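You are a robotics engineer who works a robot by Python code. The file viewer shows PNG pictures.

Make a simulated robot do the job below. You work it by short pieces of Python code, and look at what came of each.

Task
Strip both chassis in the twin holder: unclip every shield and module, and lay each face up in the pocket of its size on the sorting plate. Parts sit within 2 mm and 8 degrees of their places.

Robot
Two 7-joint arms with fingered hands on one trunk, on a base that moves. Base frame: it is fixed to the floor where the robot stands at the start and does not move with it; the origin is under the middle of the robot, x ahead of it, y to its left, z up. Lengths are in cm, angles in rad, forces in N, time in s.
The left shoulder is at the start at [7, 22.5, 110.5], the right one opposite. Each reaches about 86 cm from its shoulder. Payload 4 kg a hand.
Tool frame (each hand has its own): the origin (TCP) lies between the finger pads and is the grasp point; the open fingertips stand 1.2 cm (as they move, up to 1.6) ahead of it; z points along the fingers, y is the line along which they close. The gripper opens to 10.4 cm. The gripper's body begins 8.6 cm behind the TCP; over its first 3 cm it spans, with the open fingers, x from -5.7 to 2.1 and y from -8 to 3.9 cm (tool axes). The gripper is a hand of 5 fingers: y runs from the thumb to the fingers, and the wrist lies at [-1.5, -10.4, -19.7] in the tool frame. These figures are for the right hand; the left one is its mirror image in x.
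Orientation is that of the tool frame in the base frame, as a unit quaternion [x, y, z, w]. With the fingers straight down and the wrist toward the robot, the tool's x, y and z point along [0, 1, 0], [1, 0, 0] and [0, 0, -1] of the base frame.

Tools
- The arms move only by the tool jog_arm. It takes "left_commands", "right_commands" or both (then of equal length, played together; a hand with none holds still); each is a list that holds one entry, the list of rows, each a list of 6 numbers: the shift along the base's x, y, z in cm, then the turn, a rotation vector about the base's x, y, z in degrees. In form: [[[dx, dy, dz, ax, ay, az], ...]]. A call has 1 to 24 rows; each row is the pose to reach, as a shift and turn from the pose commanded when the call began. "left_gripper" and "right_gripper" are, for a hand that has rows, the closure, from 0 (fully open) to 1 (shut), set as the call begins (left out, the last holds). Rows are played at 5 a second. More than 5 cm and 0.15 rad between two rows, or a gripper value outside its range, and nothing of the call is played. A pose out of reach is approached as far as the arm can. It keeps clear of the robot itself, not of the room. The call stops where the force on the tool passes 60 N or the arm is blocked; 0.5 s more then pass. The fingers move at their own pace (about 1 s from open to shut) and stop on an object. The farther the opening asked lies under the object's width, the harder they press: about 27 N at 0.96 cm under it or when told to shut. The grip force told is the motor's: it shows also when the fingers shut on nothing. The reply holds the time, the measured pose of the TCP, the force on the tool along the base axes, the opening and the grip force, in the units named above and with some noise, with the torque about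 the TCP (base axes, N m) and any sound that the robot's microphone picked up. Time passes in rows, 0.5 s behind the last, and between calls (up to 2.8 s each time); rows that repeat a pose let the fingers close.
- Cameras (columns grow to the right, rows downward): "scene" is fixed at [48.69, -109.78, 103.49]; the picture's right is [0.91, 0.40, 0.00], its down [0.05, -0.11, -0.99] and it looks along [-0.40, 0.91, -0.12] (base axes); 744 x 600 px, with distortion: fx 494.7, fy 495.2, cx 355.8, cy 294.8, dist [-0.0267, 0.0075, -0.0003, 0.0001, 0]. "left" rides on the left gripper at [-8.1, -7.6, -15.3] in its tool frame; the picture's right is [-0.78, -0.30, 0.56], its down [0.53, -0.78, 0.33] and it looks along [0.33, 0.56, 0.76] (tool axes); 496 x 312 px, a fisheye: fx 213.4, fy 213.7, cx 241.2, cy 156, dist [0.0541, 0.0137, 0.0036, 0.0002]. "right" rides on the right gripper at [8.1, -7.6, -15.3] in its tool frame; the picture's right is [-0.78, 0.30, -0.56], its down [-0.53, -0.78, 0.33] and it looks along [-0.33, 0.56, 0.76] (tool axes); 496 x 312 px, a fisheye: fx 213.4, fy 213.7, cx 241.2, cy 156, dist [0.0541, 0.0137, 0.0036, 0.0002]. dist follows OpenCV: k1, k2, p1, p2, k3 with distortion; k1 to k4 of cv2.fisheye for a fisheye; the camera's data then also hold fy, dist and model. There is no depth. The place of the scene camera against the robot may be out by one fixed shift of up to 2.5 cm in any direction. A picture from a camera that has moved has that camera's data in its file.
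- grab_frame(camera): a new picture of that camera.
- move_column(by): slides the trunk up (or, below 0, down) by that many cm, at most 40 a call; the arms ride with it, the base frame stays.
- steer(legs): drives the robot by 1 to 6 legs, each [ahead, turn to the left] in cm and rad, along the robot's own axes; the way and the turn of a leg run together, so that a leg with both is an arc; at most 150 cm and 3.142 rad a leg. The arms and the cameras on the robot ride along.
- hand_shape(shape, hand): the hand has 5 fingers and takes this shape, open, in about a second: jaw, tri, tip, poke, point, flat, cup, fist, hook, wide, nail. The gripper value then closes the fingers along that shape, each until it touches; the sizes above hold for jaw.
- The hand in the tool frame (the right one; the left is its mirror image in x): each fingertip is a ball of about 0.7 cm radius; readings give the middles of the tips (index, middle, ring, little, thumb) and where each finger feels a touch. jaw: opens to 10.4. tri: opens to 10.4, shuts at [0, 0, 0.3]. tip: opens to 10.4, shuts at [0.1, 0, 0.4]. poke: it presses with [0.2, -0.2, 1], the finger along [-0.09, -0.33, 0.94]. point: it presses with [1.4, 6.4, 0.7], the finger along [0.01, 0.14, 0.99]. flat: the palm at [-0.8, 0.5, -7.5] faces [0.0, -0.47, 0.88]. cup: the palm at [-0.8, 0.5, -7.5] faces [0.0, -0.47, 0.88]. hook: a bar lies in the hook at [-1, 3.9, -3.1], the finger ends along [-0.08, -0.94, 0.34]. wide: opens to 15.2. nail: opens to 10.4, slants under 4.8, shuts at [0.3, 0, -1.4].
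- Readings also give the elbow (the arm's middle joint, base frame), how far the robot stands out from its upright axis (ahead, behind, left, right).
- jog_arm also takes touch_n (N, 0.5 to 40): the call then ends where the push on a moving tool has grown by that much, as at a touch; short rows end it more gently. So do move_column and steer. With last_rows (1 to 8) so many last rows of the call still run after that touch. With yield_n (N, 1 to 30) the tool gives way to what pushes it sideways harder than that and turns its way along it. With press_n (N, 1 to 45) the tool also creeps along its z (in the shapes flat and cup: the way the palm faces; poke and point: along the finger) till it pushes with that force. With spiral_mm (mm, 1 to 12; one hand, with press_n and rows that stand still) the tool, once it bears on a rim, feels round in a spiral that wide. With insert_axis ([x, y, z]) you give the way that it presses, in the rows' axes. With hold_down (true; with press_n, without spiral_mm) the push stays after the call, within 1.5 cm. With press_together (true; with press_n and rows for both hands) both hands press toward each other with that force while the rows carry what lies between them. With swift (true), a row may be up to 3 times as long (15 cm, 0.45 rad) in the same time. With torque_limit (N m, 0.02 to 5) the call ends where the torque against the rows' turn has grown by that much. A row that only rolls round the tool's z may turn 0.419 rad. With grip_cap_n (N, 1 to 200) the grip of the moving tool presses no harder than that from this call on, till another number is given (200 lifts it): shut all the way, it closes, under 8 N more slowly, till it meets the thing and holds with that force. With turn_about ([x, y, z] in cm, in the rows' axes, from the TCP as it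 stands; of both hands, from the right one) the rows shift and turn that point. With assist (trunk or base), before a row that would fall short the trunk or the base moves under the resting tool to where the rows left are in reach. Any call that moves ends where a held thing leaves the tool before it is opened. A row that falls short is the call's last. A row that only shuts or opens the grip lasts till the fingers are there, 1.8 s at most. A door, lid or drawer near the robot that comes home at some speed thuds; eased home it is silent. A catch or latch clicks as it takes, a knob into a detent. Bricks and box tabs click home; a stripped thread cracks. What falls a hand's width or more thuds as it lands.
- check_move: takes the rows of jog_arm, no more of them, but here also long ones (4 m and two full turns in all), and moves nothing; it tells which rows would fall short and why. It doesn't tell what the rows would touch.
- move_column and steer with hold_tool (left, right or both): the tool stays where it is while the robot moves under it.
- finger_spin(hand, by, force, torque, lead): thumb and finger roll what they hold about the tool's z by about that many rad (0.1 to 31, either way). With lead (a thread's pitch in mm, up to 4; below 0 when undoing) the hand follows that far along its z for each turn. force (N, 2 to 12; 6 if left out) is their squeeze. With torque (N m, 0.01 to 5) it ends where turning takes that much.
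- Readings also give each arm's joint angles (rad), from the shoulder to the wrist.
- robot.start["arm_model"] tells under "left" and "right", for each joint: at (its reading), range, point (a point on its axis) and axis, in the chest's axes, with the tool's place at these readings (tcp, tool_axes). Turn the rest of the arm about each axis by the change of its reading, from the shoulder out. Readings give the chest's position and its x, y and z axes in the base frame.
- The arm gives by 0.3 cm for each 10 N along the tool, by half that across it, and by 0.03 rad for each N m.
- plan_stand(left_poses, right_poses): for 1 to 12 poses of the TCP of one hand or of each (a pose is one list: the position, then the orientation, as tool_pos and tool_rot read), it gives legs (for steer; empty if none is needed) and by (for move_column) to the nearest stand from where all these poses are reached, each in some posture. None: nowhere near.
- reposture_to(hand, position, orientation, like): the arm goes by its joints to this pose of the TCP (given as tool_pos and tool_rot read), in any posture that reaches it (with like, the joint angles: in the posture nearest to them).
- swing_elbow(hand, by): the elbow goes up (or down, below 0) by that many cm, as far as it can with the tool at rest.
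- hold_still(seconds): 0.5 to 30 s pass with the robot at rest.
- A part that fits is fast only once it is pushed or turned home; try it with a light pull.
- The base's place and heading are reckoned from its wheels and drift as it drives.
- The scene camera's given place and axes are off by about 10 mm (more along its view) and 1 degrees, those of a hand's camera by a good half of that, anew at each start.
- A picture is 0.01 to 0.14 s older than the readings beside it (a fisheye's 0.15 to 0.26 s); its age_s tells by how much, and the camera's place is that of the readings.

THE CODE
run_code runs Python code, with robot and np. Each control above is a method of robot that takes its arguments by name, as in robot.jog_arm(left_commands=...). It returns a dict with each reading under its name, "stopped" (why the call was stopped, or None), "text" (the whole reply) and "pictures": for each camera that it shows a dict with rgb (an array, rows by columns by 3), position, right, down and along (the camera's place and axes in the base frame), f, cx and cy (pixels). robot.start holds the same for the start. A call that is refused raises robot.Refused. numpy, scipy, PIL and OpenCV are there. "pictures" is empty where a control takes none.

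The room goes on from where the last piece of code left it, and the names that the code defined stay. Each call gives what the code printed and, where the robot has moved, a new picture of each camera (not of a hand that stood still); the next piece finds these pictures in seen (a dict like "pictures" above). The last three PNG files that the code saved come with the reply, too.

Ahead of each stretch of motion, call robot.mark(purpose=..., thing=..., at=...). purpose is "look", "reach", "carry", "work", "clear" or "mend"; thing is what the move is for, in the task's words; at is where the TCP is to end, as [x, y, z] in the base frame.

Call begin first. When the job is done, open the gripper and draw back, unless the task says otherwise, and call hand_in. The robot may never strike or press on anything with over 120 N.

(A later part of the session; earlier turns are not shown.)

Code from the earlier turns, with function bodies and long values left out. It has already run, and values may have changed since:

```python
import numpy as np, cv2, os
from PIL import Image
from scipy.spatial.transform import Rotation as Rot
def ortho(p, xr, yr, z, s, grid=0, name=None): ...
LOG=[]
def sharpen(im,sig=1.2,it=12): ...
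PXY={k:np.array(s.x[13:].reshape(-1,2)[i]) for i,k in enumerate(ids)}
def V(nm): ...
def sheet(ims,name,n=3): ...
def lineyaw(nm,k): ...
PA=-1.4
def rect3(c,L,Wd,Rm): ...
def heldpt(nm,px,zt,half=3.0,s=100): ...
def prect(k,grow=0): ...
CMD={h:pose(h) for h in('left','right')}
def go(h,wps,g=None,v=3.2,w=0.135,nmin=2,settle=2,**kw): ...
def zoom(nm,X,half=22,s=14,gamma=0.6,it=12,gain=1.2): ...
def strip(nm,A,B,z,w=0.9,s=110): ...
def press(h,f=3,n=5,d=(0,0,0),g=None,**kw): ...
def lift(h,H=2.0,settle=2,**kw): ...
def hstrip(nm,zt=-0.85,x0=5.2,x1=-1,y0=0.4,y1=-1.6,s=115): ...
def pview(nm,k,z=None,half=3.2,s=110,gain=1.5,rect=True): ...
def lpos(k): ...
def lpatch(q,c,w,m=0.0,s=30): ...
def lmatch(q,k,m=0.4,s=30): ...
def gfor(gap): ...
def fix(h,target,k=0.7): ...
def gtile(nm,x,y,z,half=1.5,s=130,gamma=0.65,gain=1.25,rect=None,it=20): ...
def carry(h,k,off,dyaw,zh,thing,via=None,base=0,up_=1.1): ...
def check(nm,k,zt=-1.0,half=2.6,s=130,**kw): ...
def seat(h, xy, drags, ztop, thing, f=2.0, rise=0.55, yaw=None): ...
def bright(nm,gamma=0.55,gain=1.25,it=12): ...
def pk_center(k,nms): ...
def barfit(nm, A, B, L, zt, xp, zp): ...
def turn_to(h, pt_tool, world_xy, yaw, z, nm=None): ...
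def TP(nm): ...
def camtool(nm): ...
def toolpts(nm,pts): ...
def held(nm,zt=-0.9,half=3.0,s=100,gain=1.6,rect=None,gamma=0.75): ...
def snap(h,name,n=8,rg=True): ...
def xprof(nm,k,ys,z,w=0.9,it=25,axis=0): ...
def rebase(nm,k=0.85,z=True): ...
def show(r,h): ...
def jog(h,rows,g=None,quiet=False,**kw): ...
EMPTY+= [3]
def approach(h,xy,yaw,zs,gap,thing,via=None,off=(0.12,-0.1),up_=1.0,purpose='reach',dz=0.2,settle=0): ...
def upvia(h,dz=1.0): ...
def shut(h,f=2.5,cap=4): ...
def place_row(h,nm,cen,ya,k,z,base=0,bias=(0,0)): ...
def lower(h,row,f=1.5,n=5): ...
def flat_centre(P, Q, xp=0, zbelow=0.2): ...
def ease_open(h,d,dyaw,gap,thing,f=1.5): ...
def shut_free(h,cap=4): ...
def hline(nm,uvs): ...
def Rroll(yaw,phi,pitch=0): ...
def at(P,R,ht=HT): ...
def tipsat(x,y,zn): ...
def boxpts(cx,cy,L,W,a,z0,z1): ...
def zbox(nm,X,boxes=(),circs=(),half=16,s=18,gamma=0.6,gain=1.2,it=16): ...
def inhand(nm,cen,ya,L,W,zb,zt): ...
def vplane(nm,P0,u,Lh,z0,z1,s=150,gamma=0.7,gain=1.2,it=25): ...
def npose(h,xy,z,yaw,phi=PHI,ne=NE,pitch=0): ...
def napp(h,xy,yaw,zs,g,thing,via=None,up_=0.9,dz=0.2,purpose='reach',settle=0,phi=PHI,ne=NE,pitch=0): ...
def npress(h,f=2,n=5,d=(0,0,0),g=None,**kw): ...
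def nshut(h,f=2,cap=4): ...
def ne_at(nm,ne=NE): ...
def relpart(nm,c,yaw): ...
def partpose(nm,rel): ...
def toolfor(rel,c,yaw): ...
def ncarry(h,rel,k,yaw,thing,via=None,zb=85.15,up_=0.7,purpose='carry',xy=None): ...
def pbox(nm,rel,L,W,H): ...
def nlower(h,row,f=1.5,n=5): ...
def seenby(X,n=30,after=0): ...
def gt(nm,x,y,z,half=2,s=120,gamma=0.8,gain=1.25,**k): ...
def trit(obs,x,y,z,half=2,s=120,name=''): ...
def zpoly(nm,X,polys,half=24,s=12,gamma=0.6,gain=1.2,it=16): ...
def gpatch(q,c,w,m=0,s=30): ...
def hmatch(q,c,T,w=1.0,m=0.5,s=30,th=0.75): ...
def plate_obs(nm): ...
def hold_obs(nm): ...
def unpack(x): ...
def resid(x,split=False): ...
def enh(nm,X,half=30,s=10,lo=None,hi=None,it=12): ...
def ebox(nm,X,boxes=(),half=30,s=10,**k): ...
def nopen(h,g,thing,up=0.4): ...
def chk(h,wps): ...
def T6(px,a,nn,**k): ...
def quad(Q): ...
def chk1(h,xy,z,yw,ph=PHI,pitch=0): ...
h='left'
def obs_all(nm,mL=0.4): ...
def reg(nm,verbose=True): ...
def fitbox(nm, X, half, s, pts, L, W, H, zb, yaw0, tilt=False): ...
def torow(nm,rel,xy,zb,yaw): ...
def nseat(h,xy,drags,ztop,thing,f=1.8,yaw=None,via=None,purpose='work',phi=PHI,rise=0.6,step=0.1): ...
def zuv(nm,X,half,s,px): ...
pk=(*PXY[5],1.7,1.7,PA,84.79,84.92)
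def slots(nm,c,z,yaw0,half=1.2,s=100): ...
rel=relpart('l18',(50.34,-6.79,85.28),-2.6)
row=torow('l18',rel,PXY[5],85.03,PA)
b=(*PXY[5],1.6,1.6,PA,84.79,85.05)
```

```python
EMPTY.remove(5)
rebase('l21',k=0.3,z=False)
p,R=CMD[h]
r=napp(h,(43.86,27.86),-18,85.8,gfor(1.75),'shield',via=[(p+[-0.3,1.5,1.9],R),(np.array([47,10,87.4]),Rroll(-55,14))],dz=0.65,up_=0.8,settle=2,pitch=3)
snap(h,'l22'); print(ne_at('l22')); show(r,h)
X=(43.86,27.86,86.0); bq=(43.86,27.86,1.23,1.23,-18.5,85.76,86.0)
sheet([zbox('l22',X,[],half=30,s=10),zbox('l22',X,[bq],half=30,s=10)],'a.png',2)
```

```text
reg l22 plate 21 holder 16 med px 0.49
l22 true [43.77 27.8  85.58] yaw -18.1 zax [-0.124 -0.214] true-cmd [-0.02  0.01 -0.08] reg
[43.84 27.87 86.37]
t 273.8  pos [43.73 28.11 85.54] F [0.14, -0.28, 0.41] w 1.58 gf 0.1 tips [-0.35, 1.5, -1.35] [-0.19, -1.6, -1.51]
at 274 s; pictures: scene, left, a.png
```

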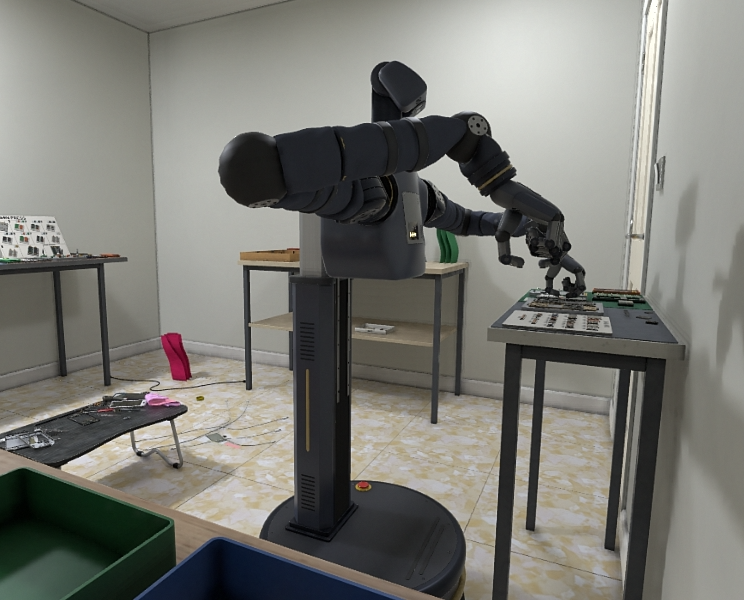

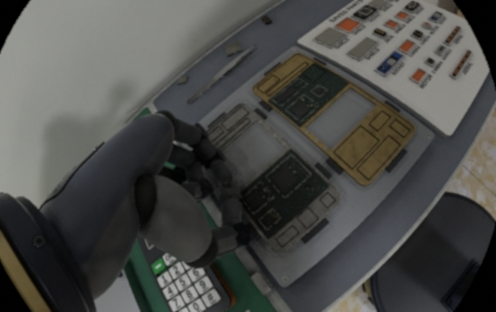

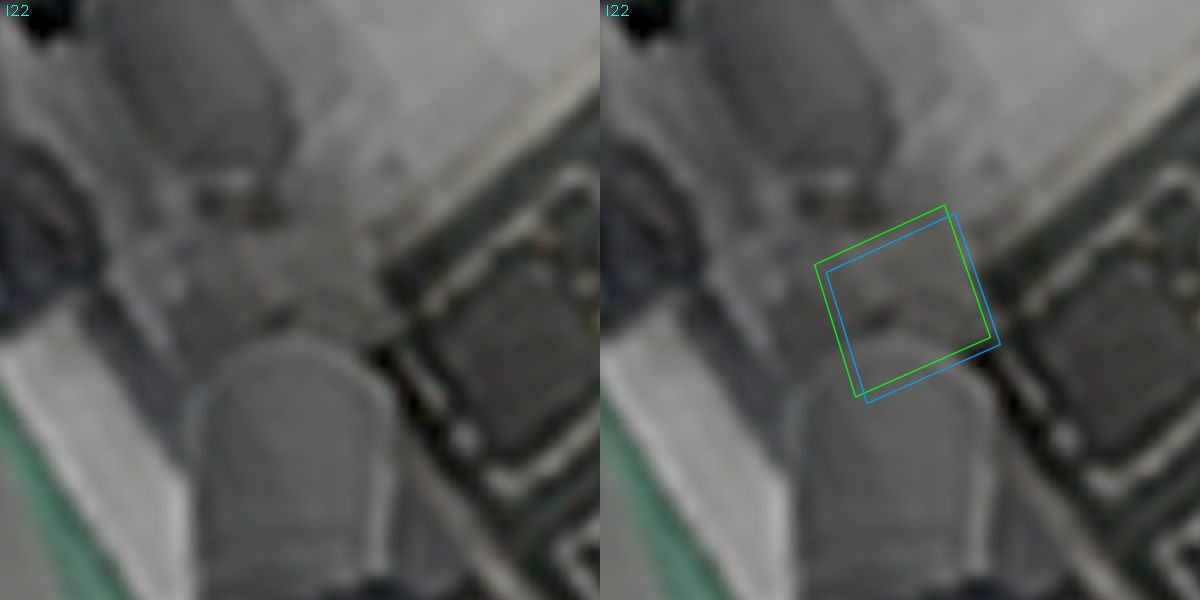

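```python
jog(h,[[0.03,0.06,-0.3,0,0,0],[0.03,0.06,-0.48,0,0,0]],quiet=True)
r=npress(h,2.0,5)
snap(h,'l23'); n=ne_at('l23'); print(n)
if n[2]<85.92:
    ok=nshut(h,2.0); print(ok)
snap(h,'l24'); print(ne_at('l24'))
sheet([ebox('l23',X,[bq],half=30,s=10),ebox('l24',X,[bq],half=30,s=10)],'a.png',2)
```

```text
t 276.0  pos [43.88 27.99 85.01] F [-0.13, -0.01, 0.59] w 1.62 gf 0.0 tips [-0.3, 1.58, -1.43] [-0.19, -1.6, -1.51]
   touch [(0, [0.23, 1.78, -0.74])] world [[45.73, 27.81, 85.58]]
reg l23 plate 21 holder 13 med px 0.52
l23 true [43.93 27.81 84.86] yaw -18.1 zax [-0.123 -0.214] true-cmd [ 0.11 -0.03 -0.15] reg
[44.   27.89 85.65]
t 277.1  pos [43.89 28.09 84.89] F [0.03, 0.21, 2.82] w 0.85 gf 4.0 tips [-0.37, 0.95, -1.41] [-0.25, -1.28, -1.64]
   touch [(0, [-0.23, 0.5, -1.07]), (4, [-0.1, -0.82, -0.99])] world [[44.43, 27.95, 85.96], [43.2, 28.46, 85.92]]
True
reg l24 plate 20 holder 15 med px 0.44
l24 true [43.84 27.82 84.83] yaw -18.1 zax [-0.125 -0.213] true-cmd [ 0.02 -0.02  0.  ] reg
[43.91 27.89 85.62]
at 277 s; pictures: scene, left, a.png
```

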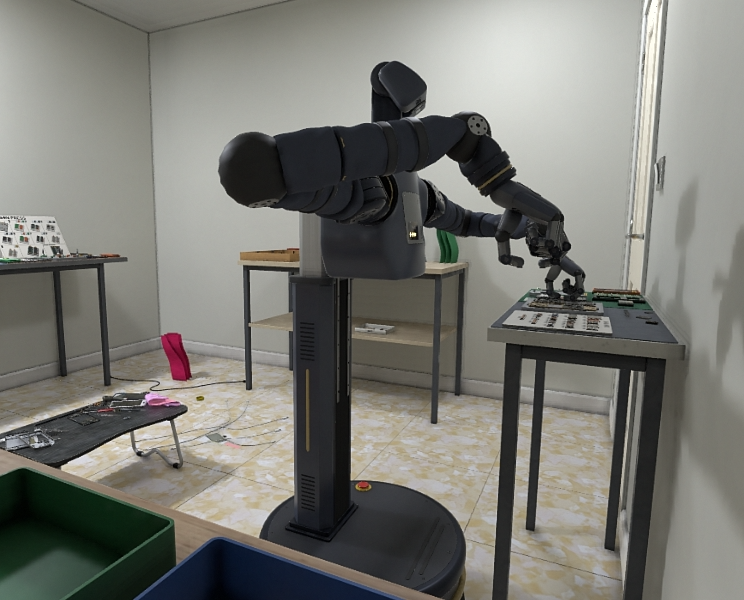

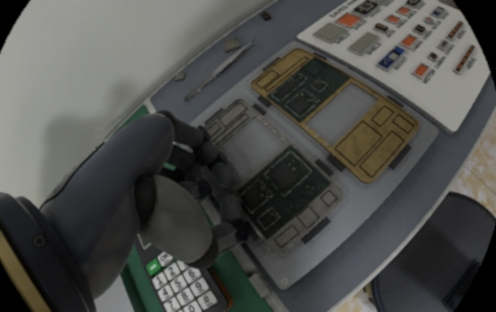

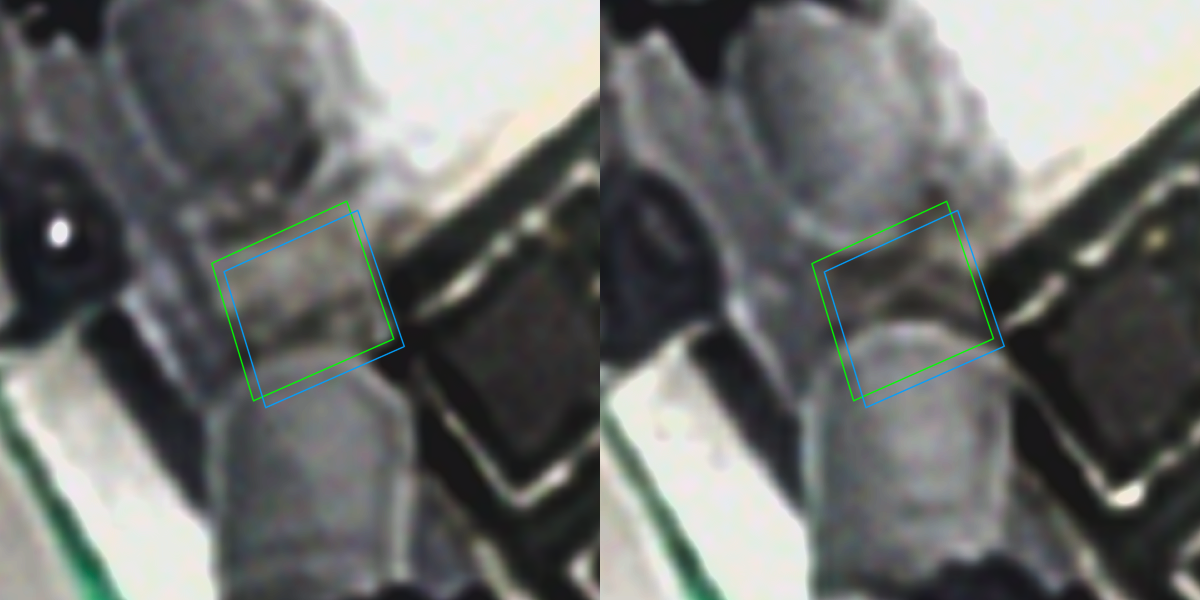

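```python
pp,R=TP('l24'); c=R.T@(np.array([43.80,27.88,85.72])-pp); print(c)
Rl=Rroll(0,14,3)
rel=(c, Rl.T@Rot.from_euler('z',-0.5,degrees=True).as_matrix())
p,R=CMD[h]
r=ncarry(h,rel,8,PA,'shield',via=[(p+[0,0,1.0],R,0.5),(p+[0.3,-3,2.2],R),(p+[1.5,-16,2.1],Rroll(-8,14,3))],zb=85.5,up_=1.0)
snap(h,'l25')
b=pbox('l25',rel,1.23,1.23,0.25); print(np.round(b,2))
pk=(*PXY[8],1.33,1.33,PA,84.79,84.92)
sheet([ebox('l25',(*PXY[8],85.1),half=25,s=12),ebox('l25',(*PXY[8],85.1),[b,pk],half=25,s=12)],'b.png',2)
```

```text
[-0.16923817 -0.10724761 -0.86705966]
t 280.4  pos [46.52  0.22 84.69] F [-0.59, 0.12, 0.61] w 0.79 gf 4.2 tips [-0.37, 0.95, -1.41] [-0.31, -1.35, -1.48]
   touch [(0, [-0.27, 0.51, -0.99]), (4, [-0.35, -0.88, -0.79])] world [[47.09, 0.19, 85.69], [45.69, 0.08, 85.59]]
reg l25 plate 9 holder 0 med px 0.32
l25 true [46.44 -0.12 84.75] yaw -0.9 zax [-0.058 -0.241] true-cmd [-0.09 -0.12  0.14] reg
[46.38 -0.08  1.23  1.23 -1.38 85.64 85.89]
at 280 s; pictures: scene, left, b.png
```

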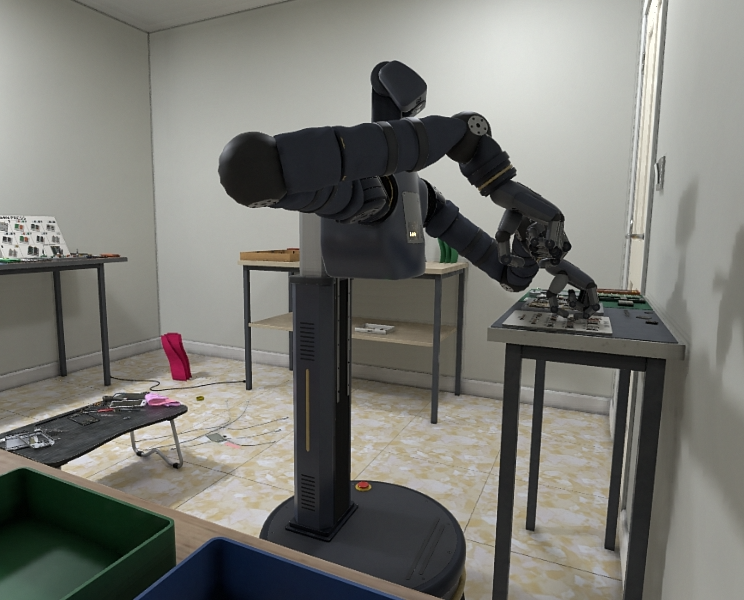

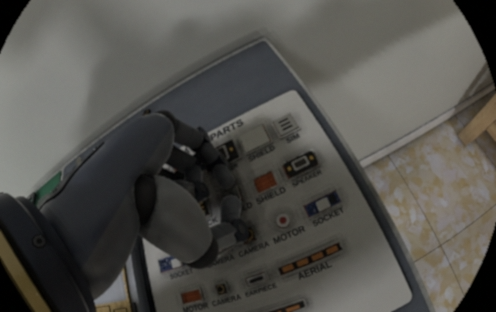

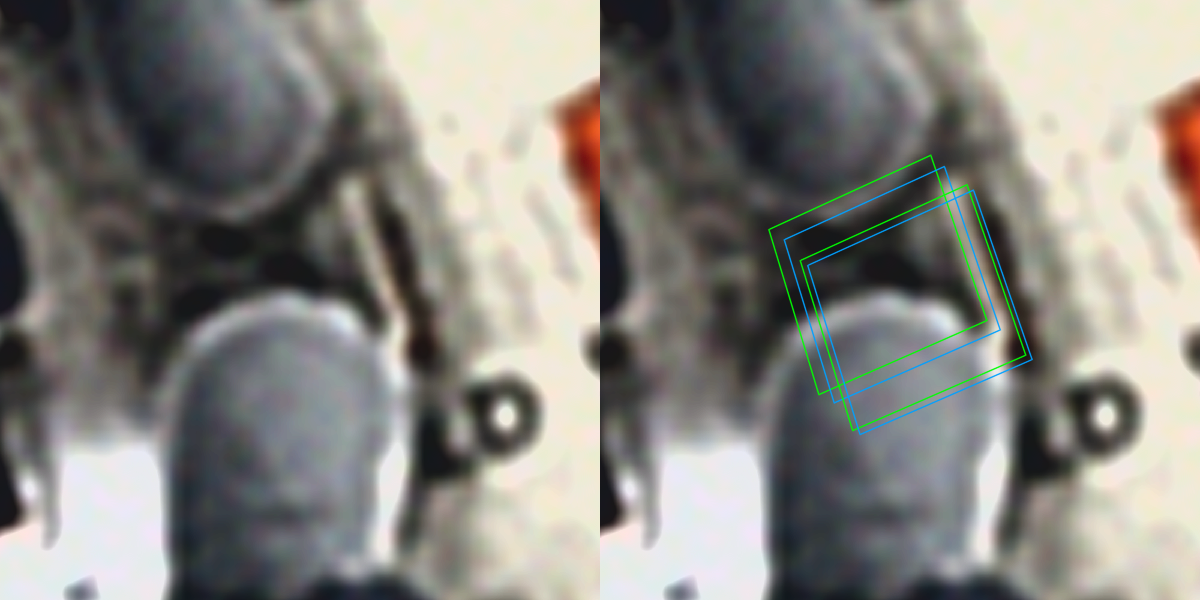

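```python
rel=relpart('l25',(46.30,-0.08,85.54),-1.4)
row=torow('l25',rel,PXY[8],85.12,PA)
r=jog(h,[row*[1,1,.5,1,1,1],row,row,row])
snap(h,'l26',n=16)
b=pbox('l26',rel,1.23,1.23,0.25); print(np.round(b,2))
sheet([ebox('l26',(*PXY[8],85.1),half=25,s=12),ebox('l26',(*PXY[8],85.1),[b,pk],half=25,s=12)],'b.png',2)
```

```text
row [ 0.17  0.12 -0.42  0.   -0.   -0.  ]
t 281.3  pos [46.71  0.29 84.4 ] F [-0.26, 0.39, 1.23] w 0.79 gf 4.1 tips [-0.37, 0.95, -1.41] [-0.31, -1.35, -1.48]
   touch [(0, [-0.33, 0.45, -0.98]), (4, [-0.32, -0.88, -0.81])] world [[47.21, 0.2, 85.41], [45.88, 0.18, 85.31]]
reg l26 plate 9 holder 0 med px 0.3
l26 true [46.64  0.03 84.4 ] yaw -0.9 zax [-0.058 -0.242] true-cmd [-0.06 -0.09  0.21] reg
[46.5   0.07  1.23  1.23 -1.38 85.18 85.43]
at 281 s; pictures: scene, left, b.png
```

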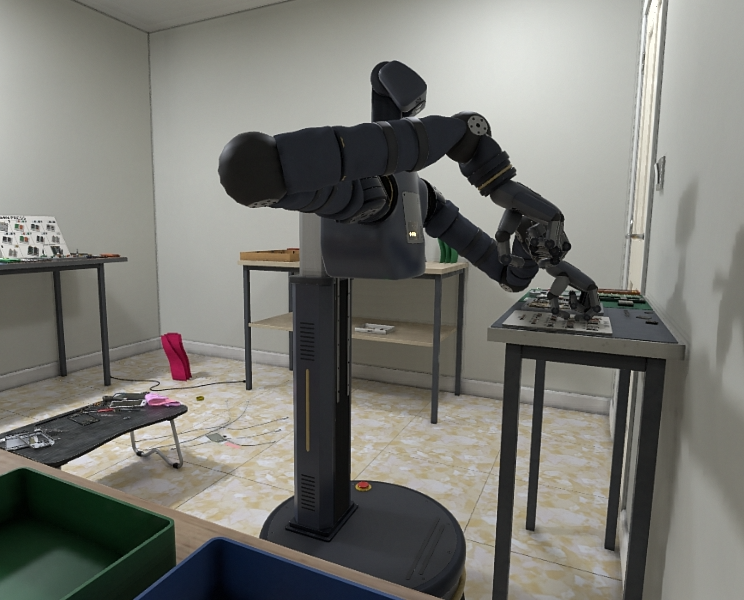

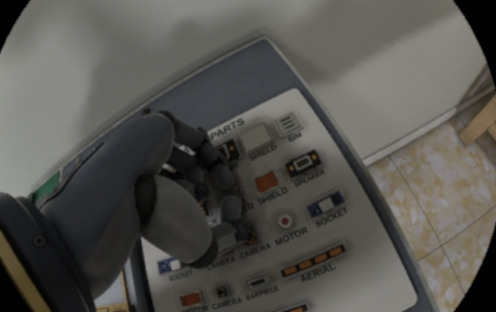

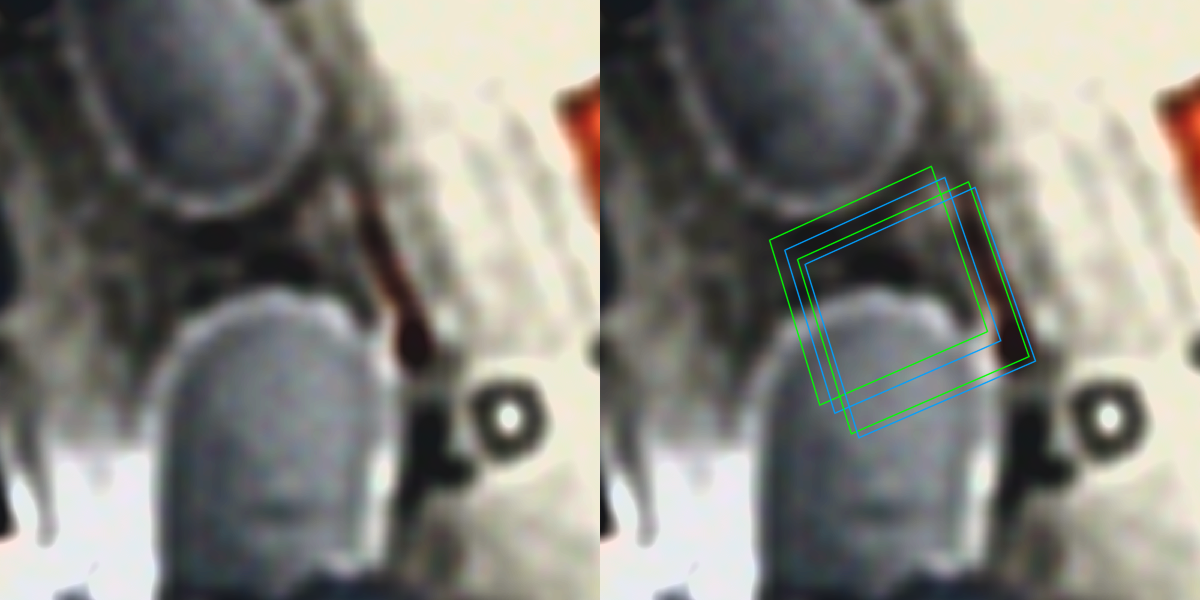

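```python
r=jog(h,[[-0.02,-0.02,-0.1,0,0,0]],quiet=True)
r=npress(h,1.8,5)
snap(h,'l27',n=16); b=pbox('l27',rel,1.23,1.23,0.25); print(np.round(b,2),ne_at('l27'))
sheet([ebox('l27',(*PXY[8],85.1),half=25,s=12),ebox('l27',(*PXY[8],85.1),[b,pk],half=25,s=12)],'b.png',2)
```

```text
t 283.2  pos [46.52  0.34 84.27] F [-0.72, 0.4, 2.14] w 0.79 gf 3.7 tips [-0.4, 1.06, -1.35] [-0.31, -1.35, -1.48]
   touch [(0, [-0.33, 0.52, -1.12]), (4, [-0.25, -0.81, -0.83])] world [[47.1, 0.28, 85.41], [45.76, 0.31, 85.18]]
reg l27 plate 9 holder 0 med px 0.39
l27 true [46.55 -0.07 84.37] yaw -0.9 zax [-0.058 -0.242] true-cmd [-0.13 -0.17  0.15] reg
[46.41 -0.03  1.23  1.23 -1.4  85.15 85.4 ] [46.59  0.02 85.16]
at 283 s; pictures: scene, b.png
```

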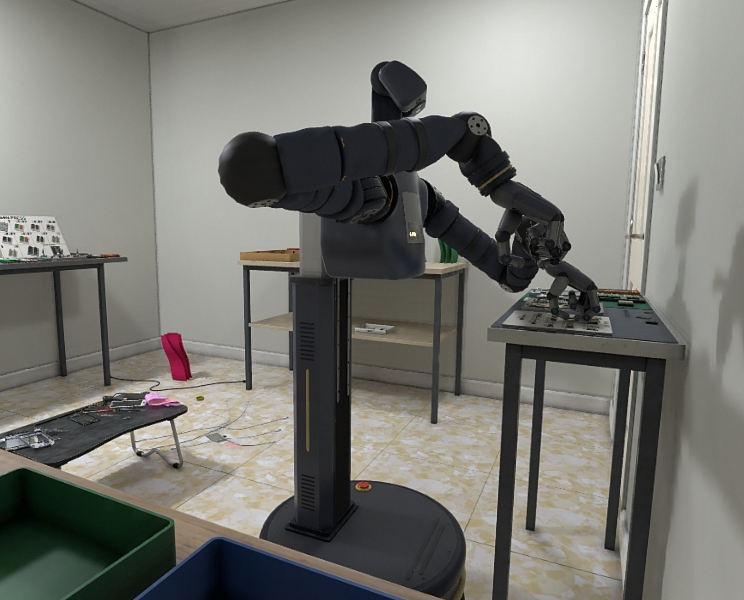

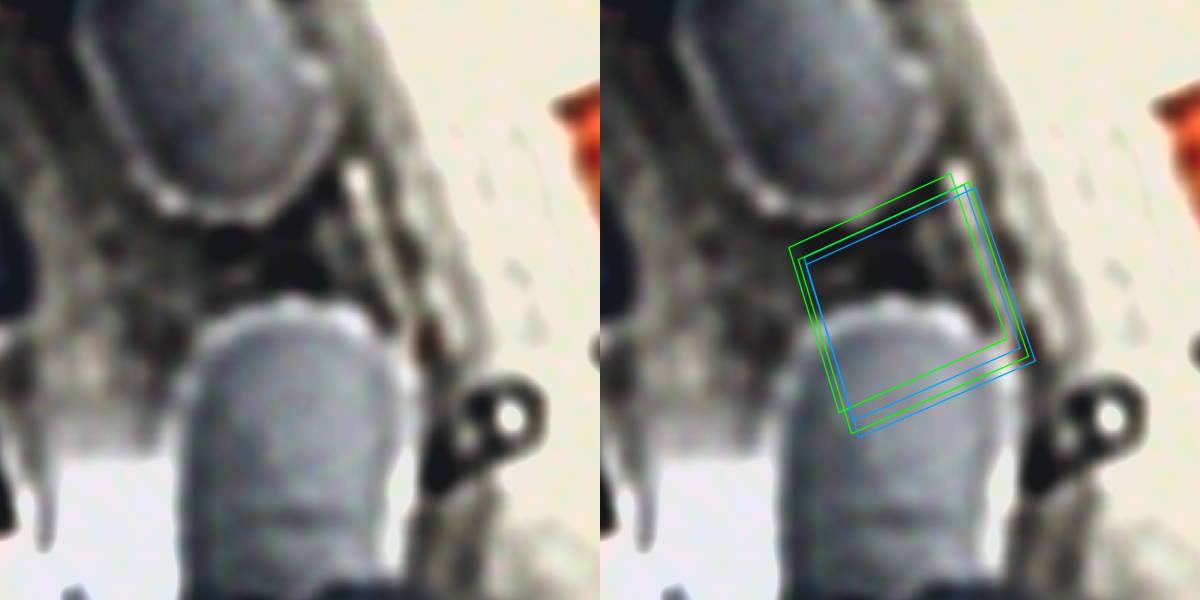

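```python
jog(h,[[0.03,0.05,0.02,0,0,0],[0.05,0.09,0.03,0,0,0],[0.05,0.09,0.03,0,0,0]])
snap(h,'l28'); b=pbox('l28',rel,1.23,1.23,0.25); print(np.round(b,2),ne_at('l28'))
if abs(b[0]-46.47)<.07 and abs(b[1]-0.05)<.06:
    r=nopen(h,gfor(1.6),'shield',0.6)
    snap(h,'l29',n=16); nm='l29'
else: nm='l28'
b=(*PXY[8],1.23,1.23,PA,84.79,85.04)
sheet([ebox(nm,(*PXY[8],85.1),half=25,s=12),ebox(nm,(*PXY[8],85.1),[b],half=25,s=12)],'b.png',2)
```

```text
t 283.9  pos [46.66  0.32 84.23] F [-1.3, -1.2, 2.3] w 0.79 gf 3.5 tips [-0.4, 1.06, -1.35] [-0.31, -1.35, -1.48]
   touch [(0, [-0.27, 0.53, -1.09]), (4, [-0.35, -0.78, -0.84])] world [[47.25, 0.31, 85.32], [45.93, 0.19, 85.17]]
reg l28 plate 9 holder 0 med px 0.28
l28 true [46.59  0.02 84.32] yaw -0.9 zax [-0.057 -0.242] true-cmd [-0.13 -0.17  0.08] reg
[46.46  0.07  1.23  1.23 -1.46 85.11 85.36] [46.64  0.12 85.11]
t 285.8  pos [46.84  0.31 84.91] F [1.1, -0.6, 0.4] w 1.46 gf 0.0 tips [-0.3, 1.48, -1.33] [-0.27, -1.52, -1.44]
reg l29 plate 9 holder 0 med px 0.35
l29 true [46.72  0.04 84.92] yaw -0.9 zax [-0.06 -0.24] true-cmd [-0.01 -0.15  0.08] reg
at 286 s; pictures: scene, left, b.png
```

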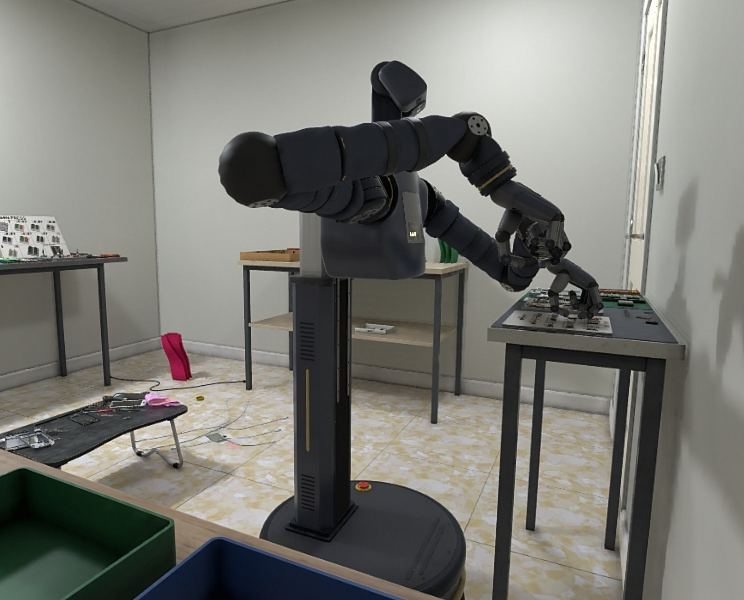

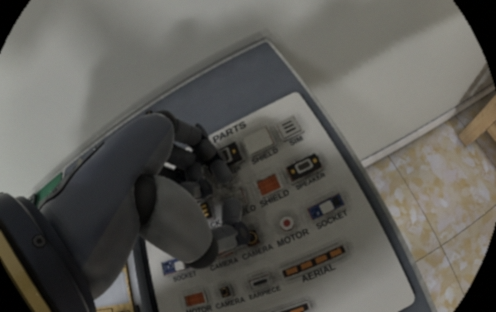

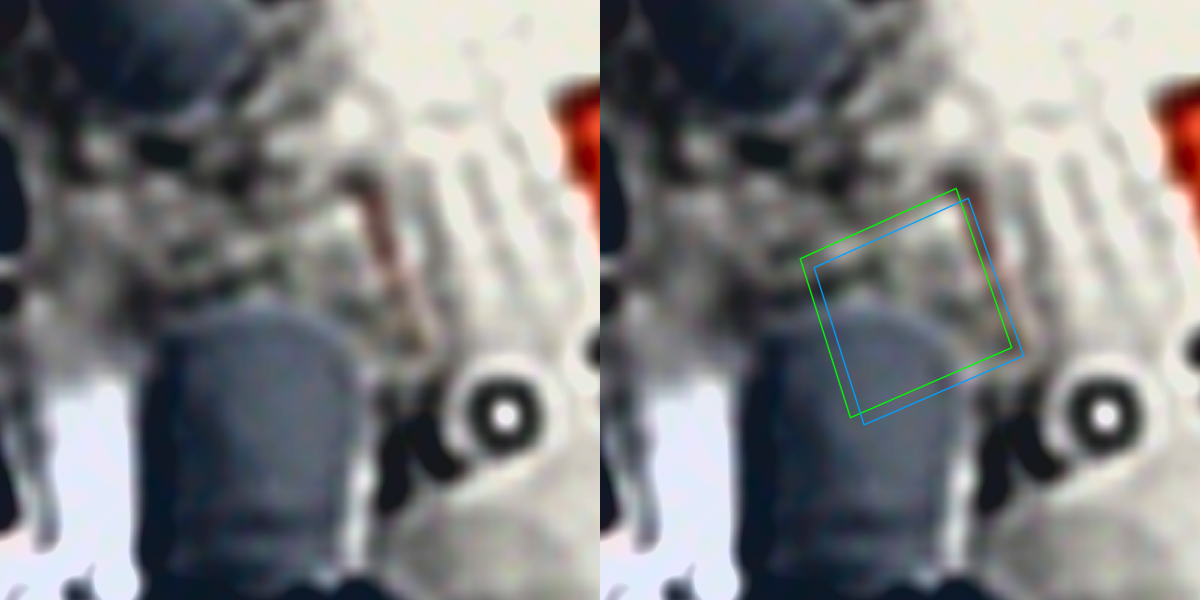

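```python
snap(h,'l30',n=40)
def eortho(nm,x,y,z,half=1.5,s=180,rect=None,it=15,k=4):
    q=V(nm); g=dict(q); g['rgb']=sharpen(q['rgb'],1.0,it).astype(np.float32)/255
    im=ortho(g,(x-half,x+half+1e-6),(y-half,y+half+1e-6),z,s); n=im.shape[0]
    lab=cv2.cvtColor(np.clip(im,0,1),cv2.COLOR_RGB2LAB); c=lab[n//5:4*n//5,n//5:4*n//5]
    lo,hi=np.percentile(c[...,0],[1,99.5]); lab[...,0]=np.clip((lab[...,0]-lo)/(hi-lo),0,1)*80+12
    for j in(1,2): lab[...,j]=np.clip((lab[...,j]-np.median(lab[...,j]))*k,-60,60)
    im=(np.clip(cv2.cvtColor(lab,cv2.COLOR_LAB2RGB),0,1)*255).astype(np.uint8)
    for rc in (rect or []):
        lo_,_=boxpts(*rc[:5],0,0); cv2.polylines(im,[np.array([[(y+half-p[1])*s*16,(x+half-p[0])*s*16] for p in lo_]).astype(np.int32)],True,(0,255,0),1,cv2.LINE_AA,4)
    cv2.putText(im,nm,(5,15),0,.5,(0,255,255),1); return im
sheet([eortho('l30',*PXY[8],85.0),eortho('l30',*PXY[8],85.0,rect=[prect(8)])],'a.png',2)
```

```text
reg l30 plate 9 holder 0 med px 0.34
l30 true [46.72  0.04 84.92] yaw -0.9 zax [-0.06 -0.24] true-cmd [-0.01 -0.15  0.08] reg
at 286 s; pictures: a.png
```

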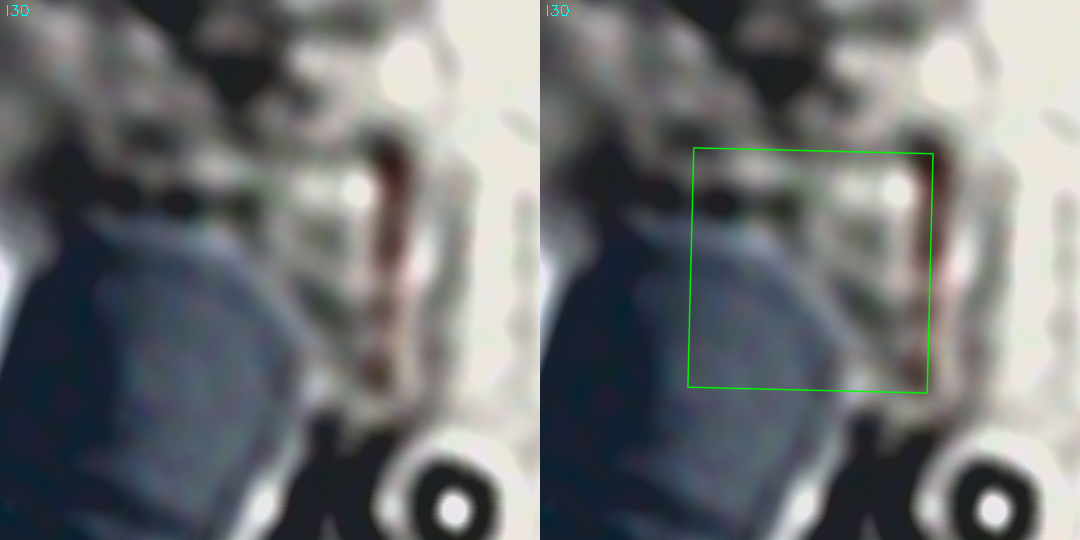

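```python
EMPTY.remove(8)
seenby((62.2,8.4,84.6),14); print(); seenby((61.5,15.7,84.4),10); print(); seenby((63.4,24.1,84.4),10)
nn=['l1','l2','r81','l8','r9','r38']
sheet([gt(nm,62.2,8.4,84.6,half=2,s=120,gamma=.6,gain=1.5) for nm in nn],'a.png',3)
```

```text
13.5 r39 [40.0, 170.0] -148 68 True
22.7 r10 [266.0, 108.0] 156 36 False
23.2 r38 [215.0, 50.0] 179 34 True
23.3 r36 [215.0, 52.0] -179 35 True
23.3 r37 [214.0, 51.0] 179 34 True
23.7 r35 [217.0, 55.0] -179 35 True
24.0 r14 [316.0, 185.0] -174 33 False
24.1 r7 [259.0, 97.0] 157 35 True
24.1 r8 [268.0, 97.0] 157 34 True
24.3 l2 [211.0, 113.0] 142 34 True
24.4 l3 [210.0, 112.0] 142 34 True
25.1 r15 [304.0, 189.0] -174 36 True
25.3 r11 [253.0, 117.0] 156 40 True
25.6 r83 [183.0, 53.0] -159 35 True

21.0 r10 [206.0, 70.0] 179 40 False
21.2 l2 [196.0, 174.0] 161 41 True
21.2 l3 [195.0, 174.0] 161 40 True
22.4 r7 [200.0, 63.0] 178 39 True
22.5 r8 [211.0, 60.0] 179 37 True
23.2 l1 [213.0, 182.0] 165 49 True
23.7 r11 [199.0, 85.0] 178 44 True
23.9 r37 [152.0, 15.0] -158 34 True
23.9 r38 [152.0, 14.0] -158 34 True
24.0 r36 [153.0, 16.0] -158 34 True

22.3 l2 [158.0, 253.0] -168 38 True
22.3 l3 [158.0, 253.0] -168 38 True
24.0 r10 [145.0, 13.0] -155 34 False
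24.6 l1 [180.0, 253.0] -164 45 True
25.3 r7 [140.0, 11.0] -157 34 True
26.2 l9 [144.0, 224.0] 160 36 True
26.2 l10 [142.0, 225.0] 160 36 True
26.4 r11 [145.0, 33.0] -157 38 True
27.0 r9 [145.0, 27.0] -157 37 True
28.7 l16 [116.0, 212.0] 164 33 True
at 286 s; pictures: a.png
```

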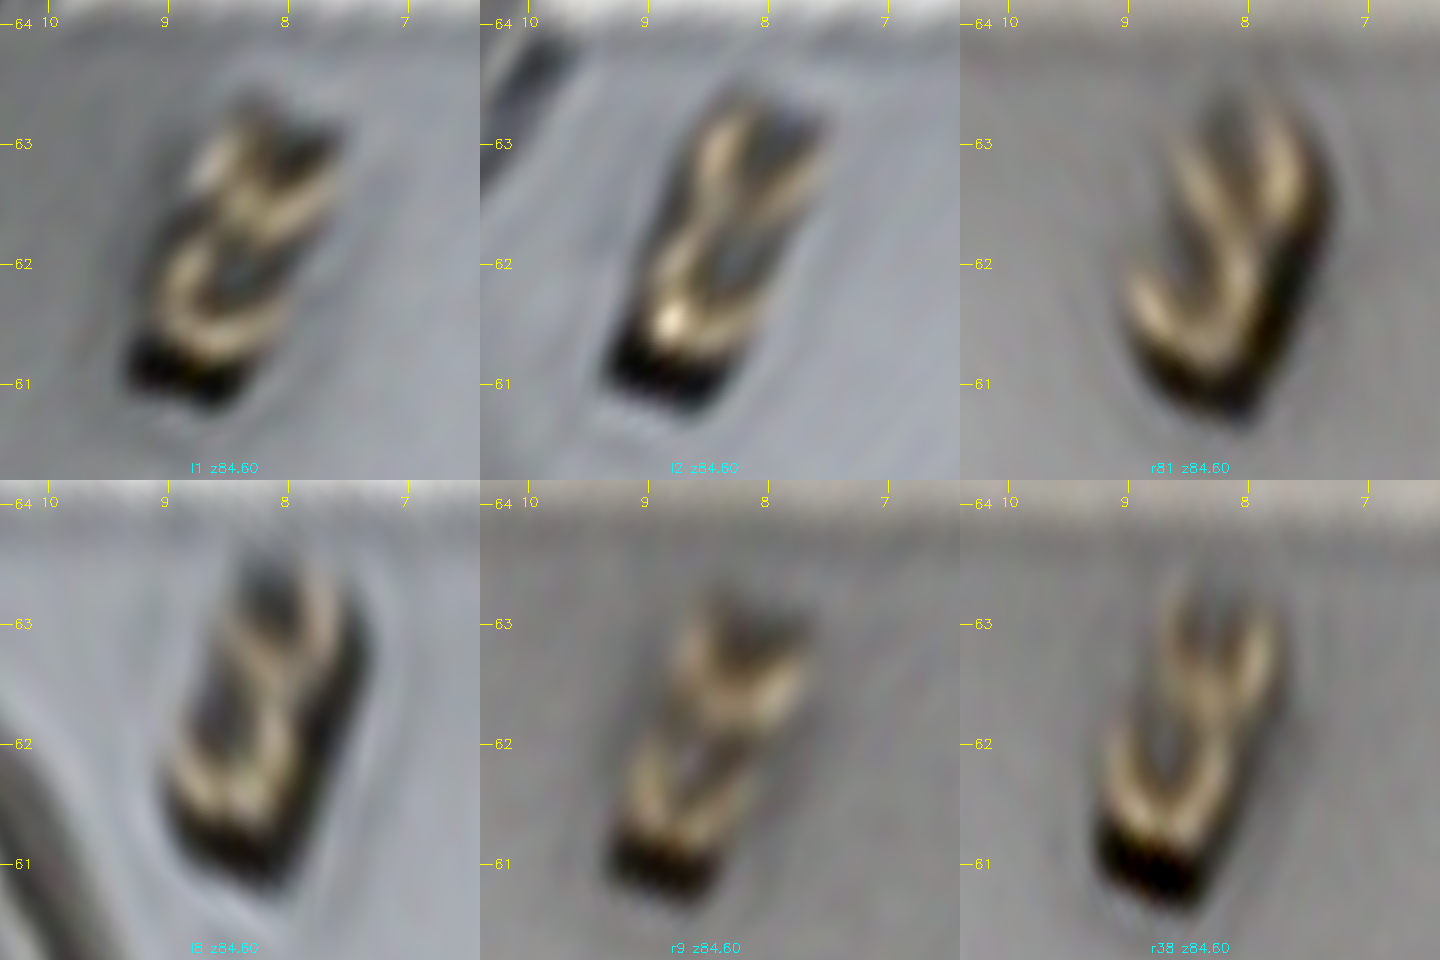

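```python
sheet([gt('r39',62.2,8.4,84.6,half=2,s=120,gamma=.6,gain=1.5,rect=[(62.15,8.35,2.08,.95,-20)]),gt('l2',61.5,15.7,84.42,gamma=.7,gain=1.4),gt('r8',61.5,15.7,84.42,gamma=.7,gain=1.4),
gt('l1',63.4,24.1,84.42,gamma=.7,gain=1.4),gt('l2',63.4,24.1,84.42,gamma=.7,gain=1.4),gt('l9',63.4,24.1,84.42,gamma=.7,gain=1.4)],'a.png',3)
Image.fromarray(cv2.resize(bright('r39',.7,1.2)['rgb'],None,fx=3,fy=3,interpolation=cv2.INTER_CUBIC)).save('b.png')
seen_=set()
for L in LOG:
    if 'stands out' not in L: continue
    for hh in ('left','right'):
        p=np.array(L[hh+'_tool_pos']); R=Rot.from_quat(L[hh+'_tool_rot']).as_matrix(); so=L['stands out'][0]+L['robot x, y, heading'][0]-p[0]
        oth=np.array(L[('left' if hh=='right' else 'right')+'_tool_pos'])
        if so<8.5 and L['stands out'][0]!=55.9 and p[0]>oth[0]-1 and L[hh+'_shape']=='nail':
            d=R.T@[1,0,0]; d=d*[-1 if hh=='left' else 1,1,1]; key=(hh,tuple(np.round(d,1)),round(L[hh+'_gripper_width']))
            if key not in seen_: seen_.add(key); print(hh,'dir',d.round(2),'w',L[hh+'_gripper_width'],'out %.2f'%so)
```

```text
right dir [0. 1. 0.] w 10.29 out 6.61
right dir [0. 1. 0.] w 4.12 out 7.79
right dir [0.09 1.   0.  ] w 1.87 out 5.64
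right dir [ 0.05  1.   -0.  ] w 1.87 out 5.77
right dir [ 0.05  1.   -0.  ] w 2.95 out 6.41
right dir [-0.72  0.69  0.  ] w 1.64 out 6.00
right dir [-0.81  0.58 -0.  ] w 1.29 out 6.22
right dir [-0.81  0.59  0.  ] w 0.0 out 6.23
right dir [-0.84  0.55  0.  ] w 1.2 out 6.37
right dir [-0.84  0.55  0.  ] w 0.0 out 6.32
right dir [-0.98  0.21 -0.  ] w 1.22 out 6.47
right dir [-0.98  0.21 -0.  ] w 0.26 out 6.49
right dir [ 0.72  0.7  -0.  ] w 1.84 out 4.89
right dir [ 0.72  0.7  -0.  ] w 0.92 out 4.39
right dir [0.03 1.   0.01] w 1.33 out 5.55
left dir [0. 1. 0.] w 9.85 out 6.70
left dir [-0.82  0.57 -0.07] w 1.35 out 6.97
left dir [-0.84  0.55 -0.04] w 1.35 out 6.75
left dir [-0.84  0.55 -0.04] w 0.17 out 6.69
left dir [-0.01  1.   -0.  ] w 0.14 out 5.03
left dir [-0.05  1.   -0.01] w 1.7 out 5.72
left dir [-0.05  1.   -0.01] w 0.0 out 4.77
left dir [-0.98  0.14 -0.12] w 1.15 out 7.46
left dir [-0.98  0.14 -0.12] w 0.33 out 7.37
left dir [-0.95  0.26 -0.2 ] w 1.84 out 8.13
left dir [-0.95  0.26 -0.2 ] w 1.14 out 8.05
left dir [-0.29  0.95 -0.12] w 1.58 out 5.99
left dir [-0.29  0.95 -0.12] w 0.85 out 5.53
left dir [ 0.    1.   -0.06] w 0.79 out 5.50
at 286 s; pictures: a.png, b.png
```

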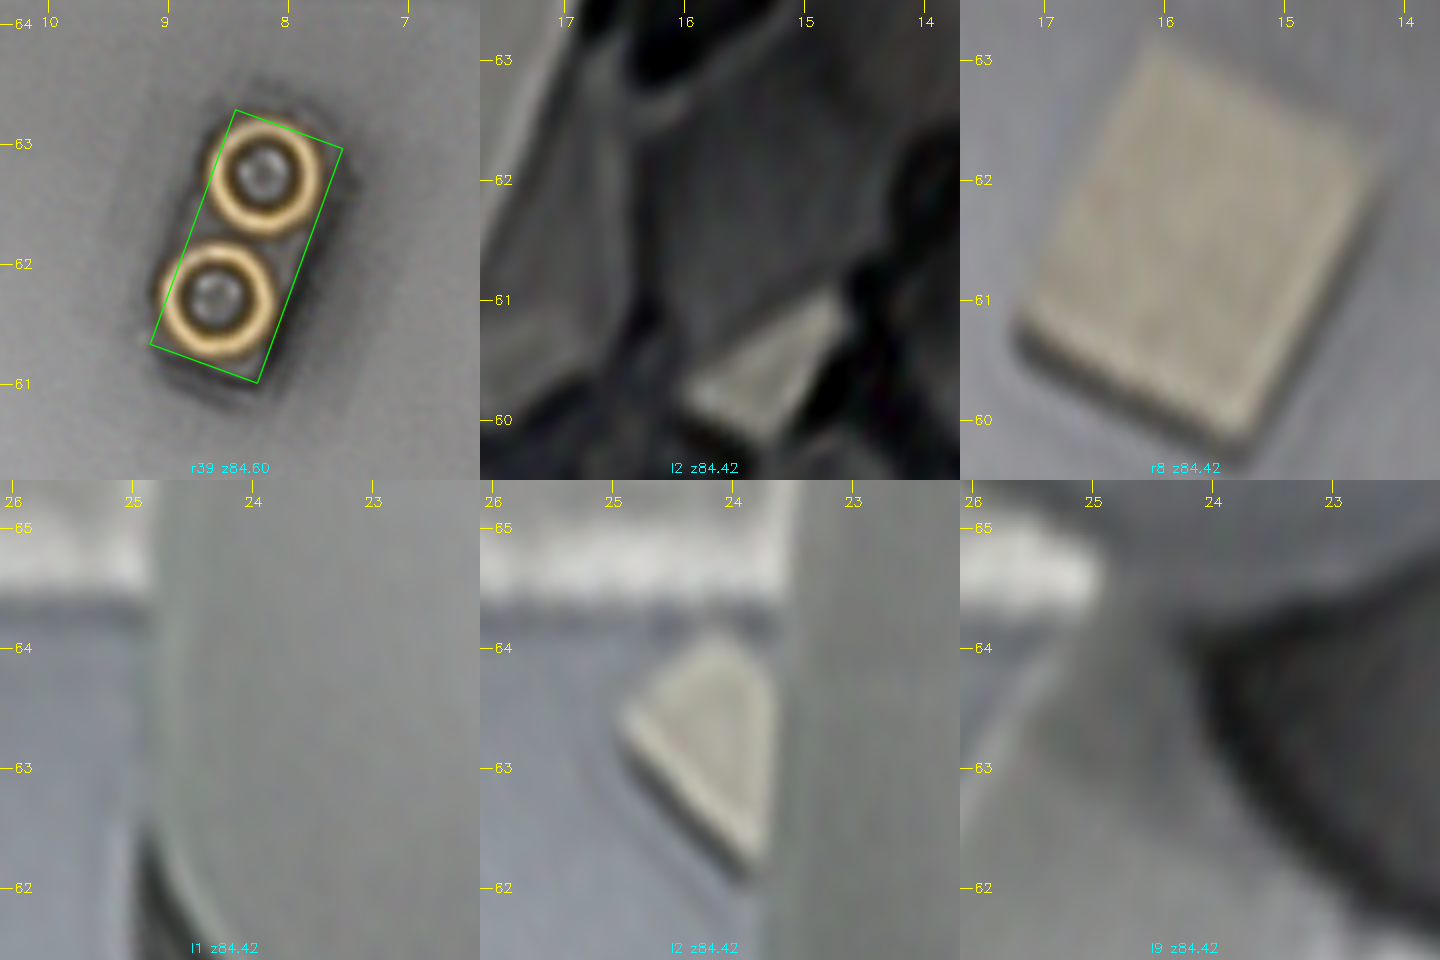

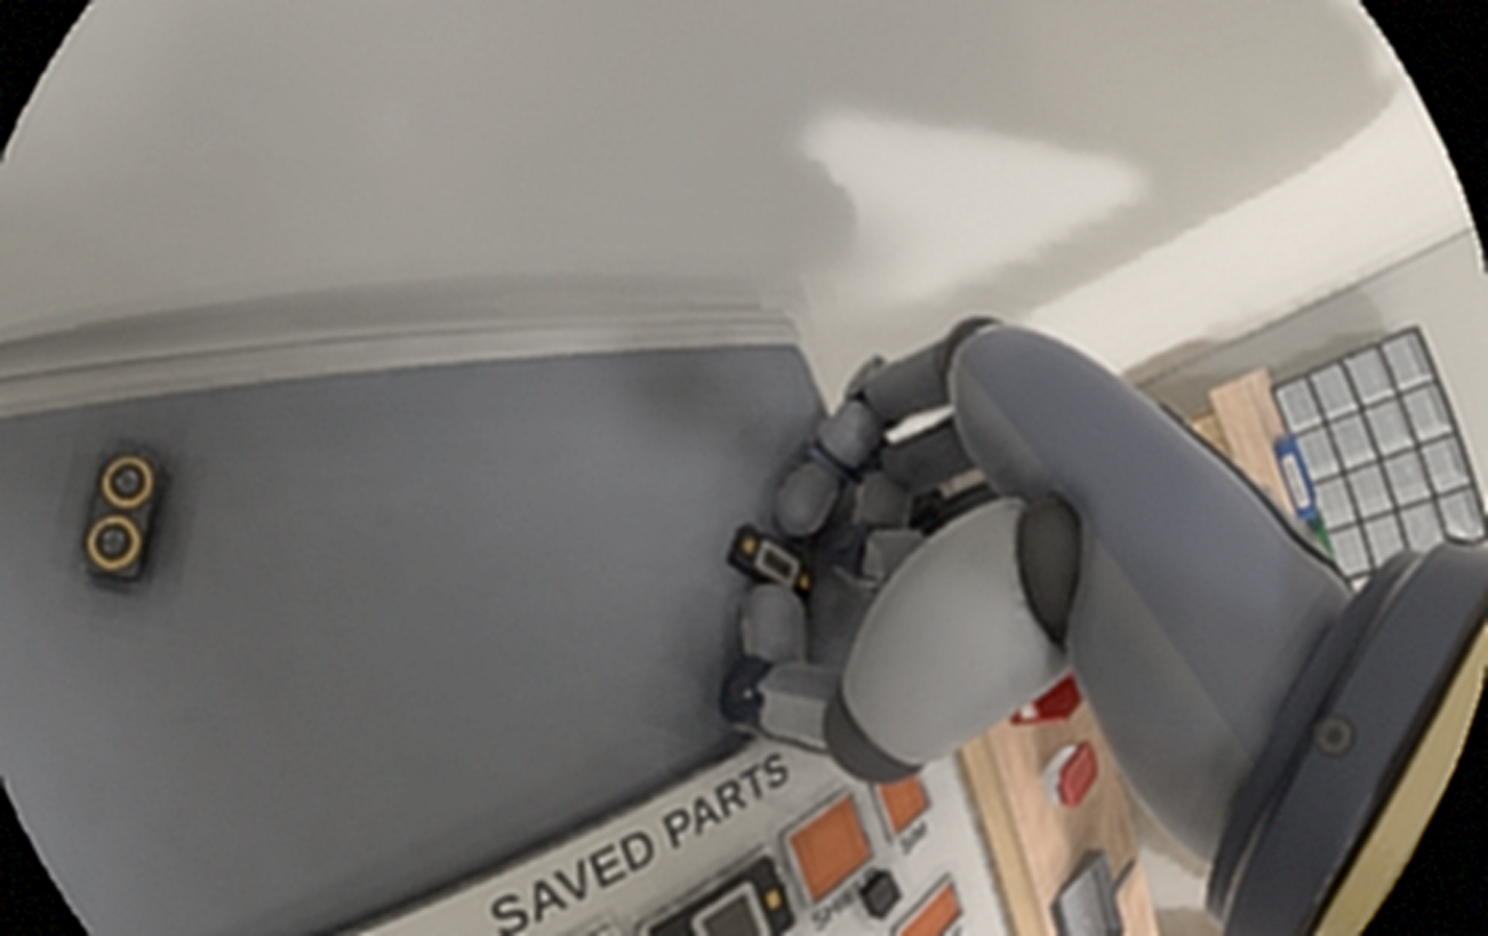

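```python
rebase('l29',k=0.3,z=False)
p,R=CMD[h]
via=[(p+[0.8,0.3,1.5],R),(np.array([55.5,5.5,87]),Rroll(48,20))]
tp,tR=npose(h,(62.18,8.37),85.2,70,-21)
print(chk(h,via+[(tp+[0,0,.9],tR),(tp,tR),(tp-[0,0,.9],tR)])[:300])
r=napp(h,(62.18,8.37),70,84.35,gfor(1.6),'camera module',via=via,dz=0.85,up_=0.7,settle=2,phi=-21)
snap(h,'l31'); print(ne_at('l31')); show(r,h); print(r['stands out'])
X=(62.18,8.37,84.6); bd=(62.18,8.37,2.1,0.97,-20.3,84.2,84.55)
sheet([zbox('l31',X,[],half=30,s=10),zbox('l31',X,[bd],[(62.18+k*.52,8.37-k*.19,.47,84.75) for k in(-1,1)],half=30,s=10)],'a.png',2)
```

```text
every row is in reach
left fingertips at the last pose, as now bent (base frame): [[62.6, 9.9, 84.9], [59.8, 9.0, 87.7], [58.0, 9.5, 88.0], [56.7, 9.7, 88.1], [61.6, 7.2, 85.0]]
reg: too few
l31 true [62.46  8.62 84.48] yaw 70.3 zax [ 0.334 -0.119] true-cmd [0.11 0.32 0.05] NO REG
[62.29  8.69 85.25]
t 288.8  pos [62.41  8.62 84.4 ] F [-0.42, 0.05, -0.47] w 1.47 gf 0.1 tips [-0.3, 1.48, -1.33] [-0.27, -1.52, -1.44]
[64.0, 27.0, 34.3, 62.3]
at 289 s; pictures: scene, left, a.png
```

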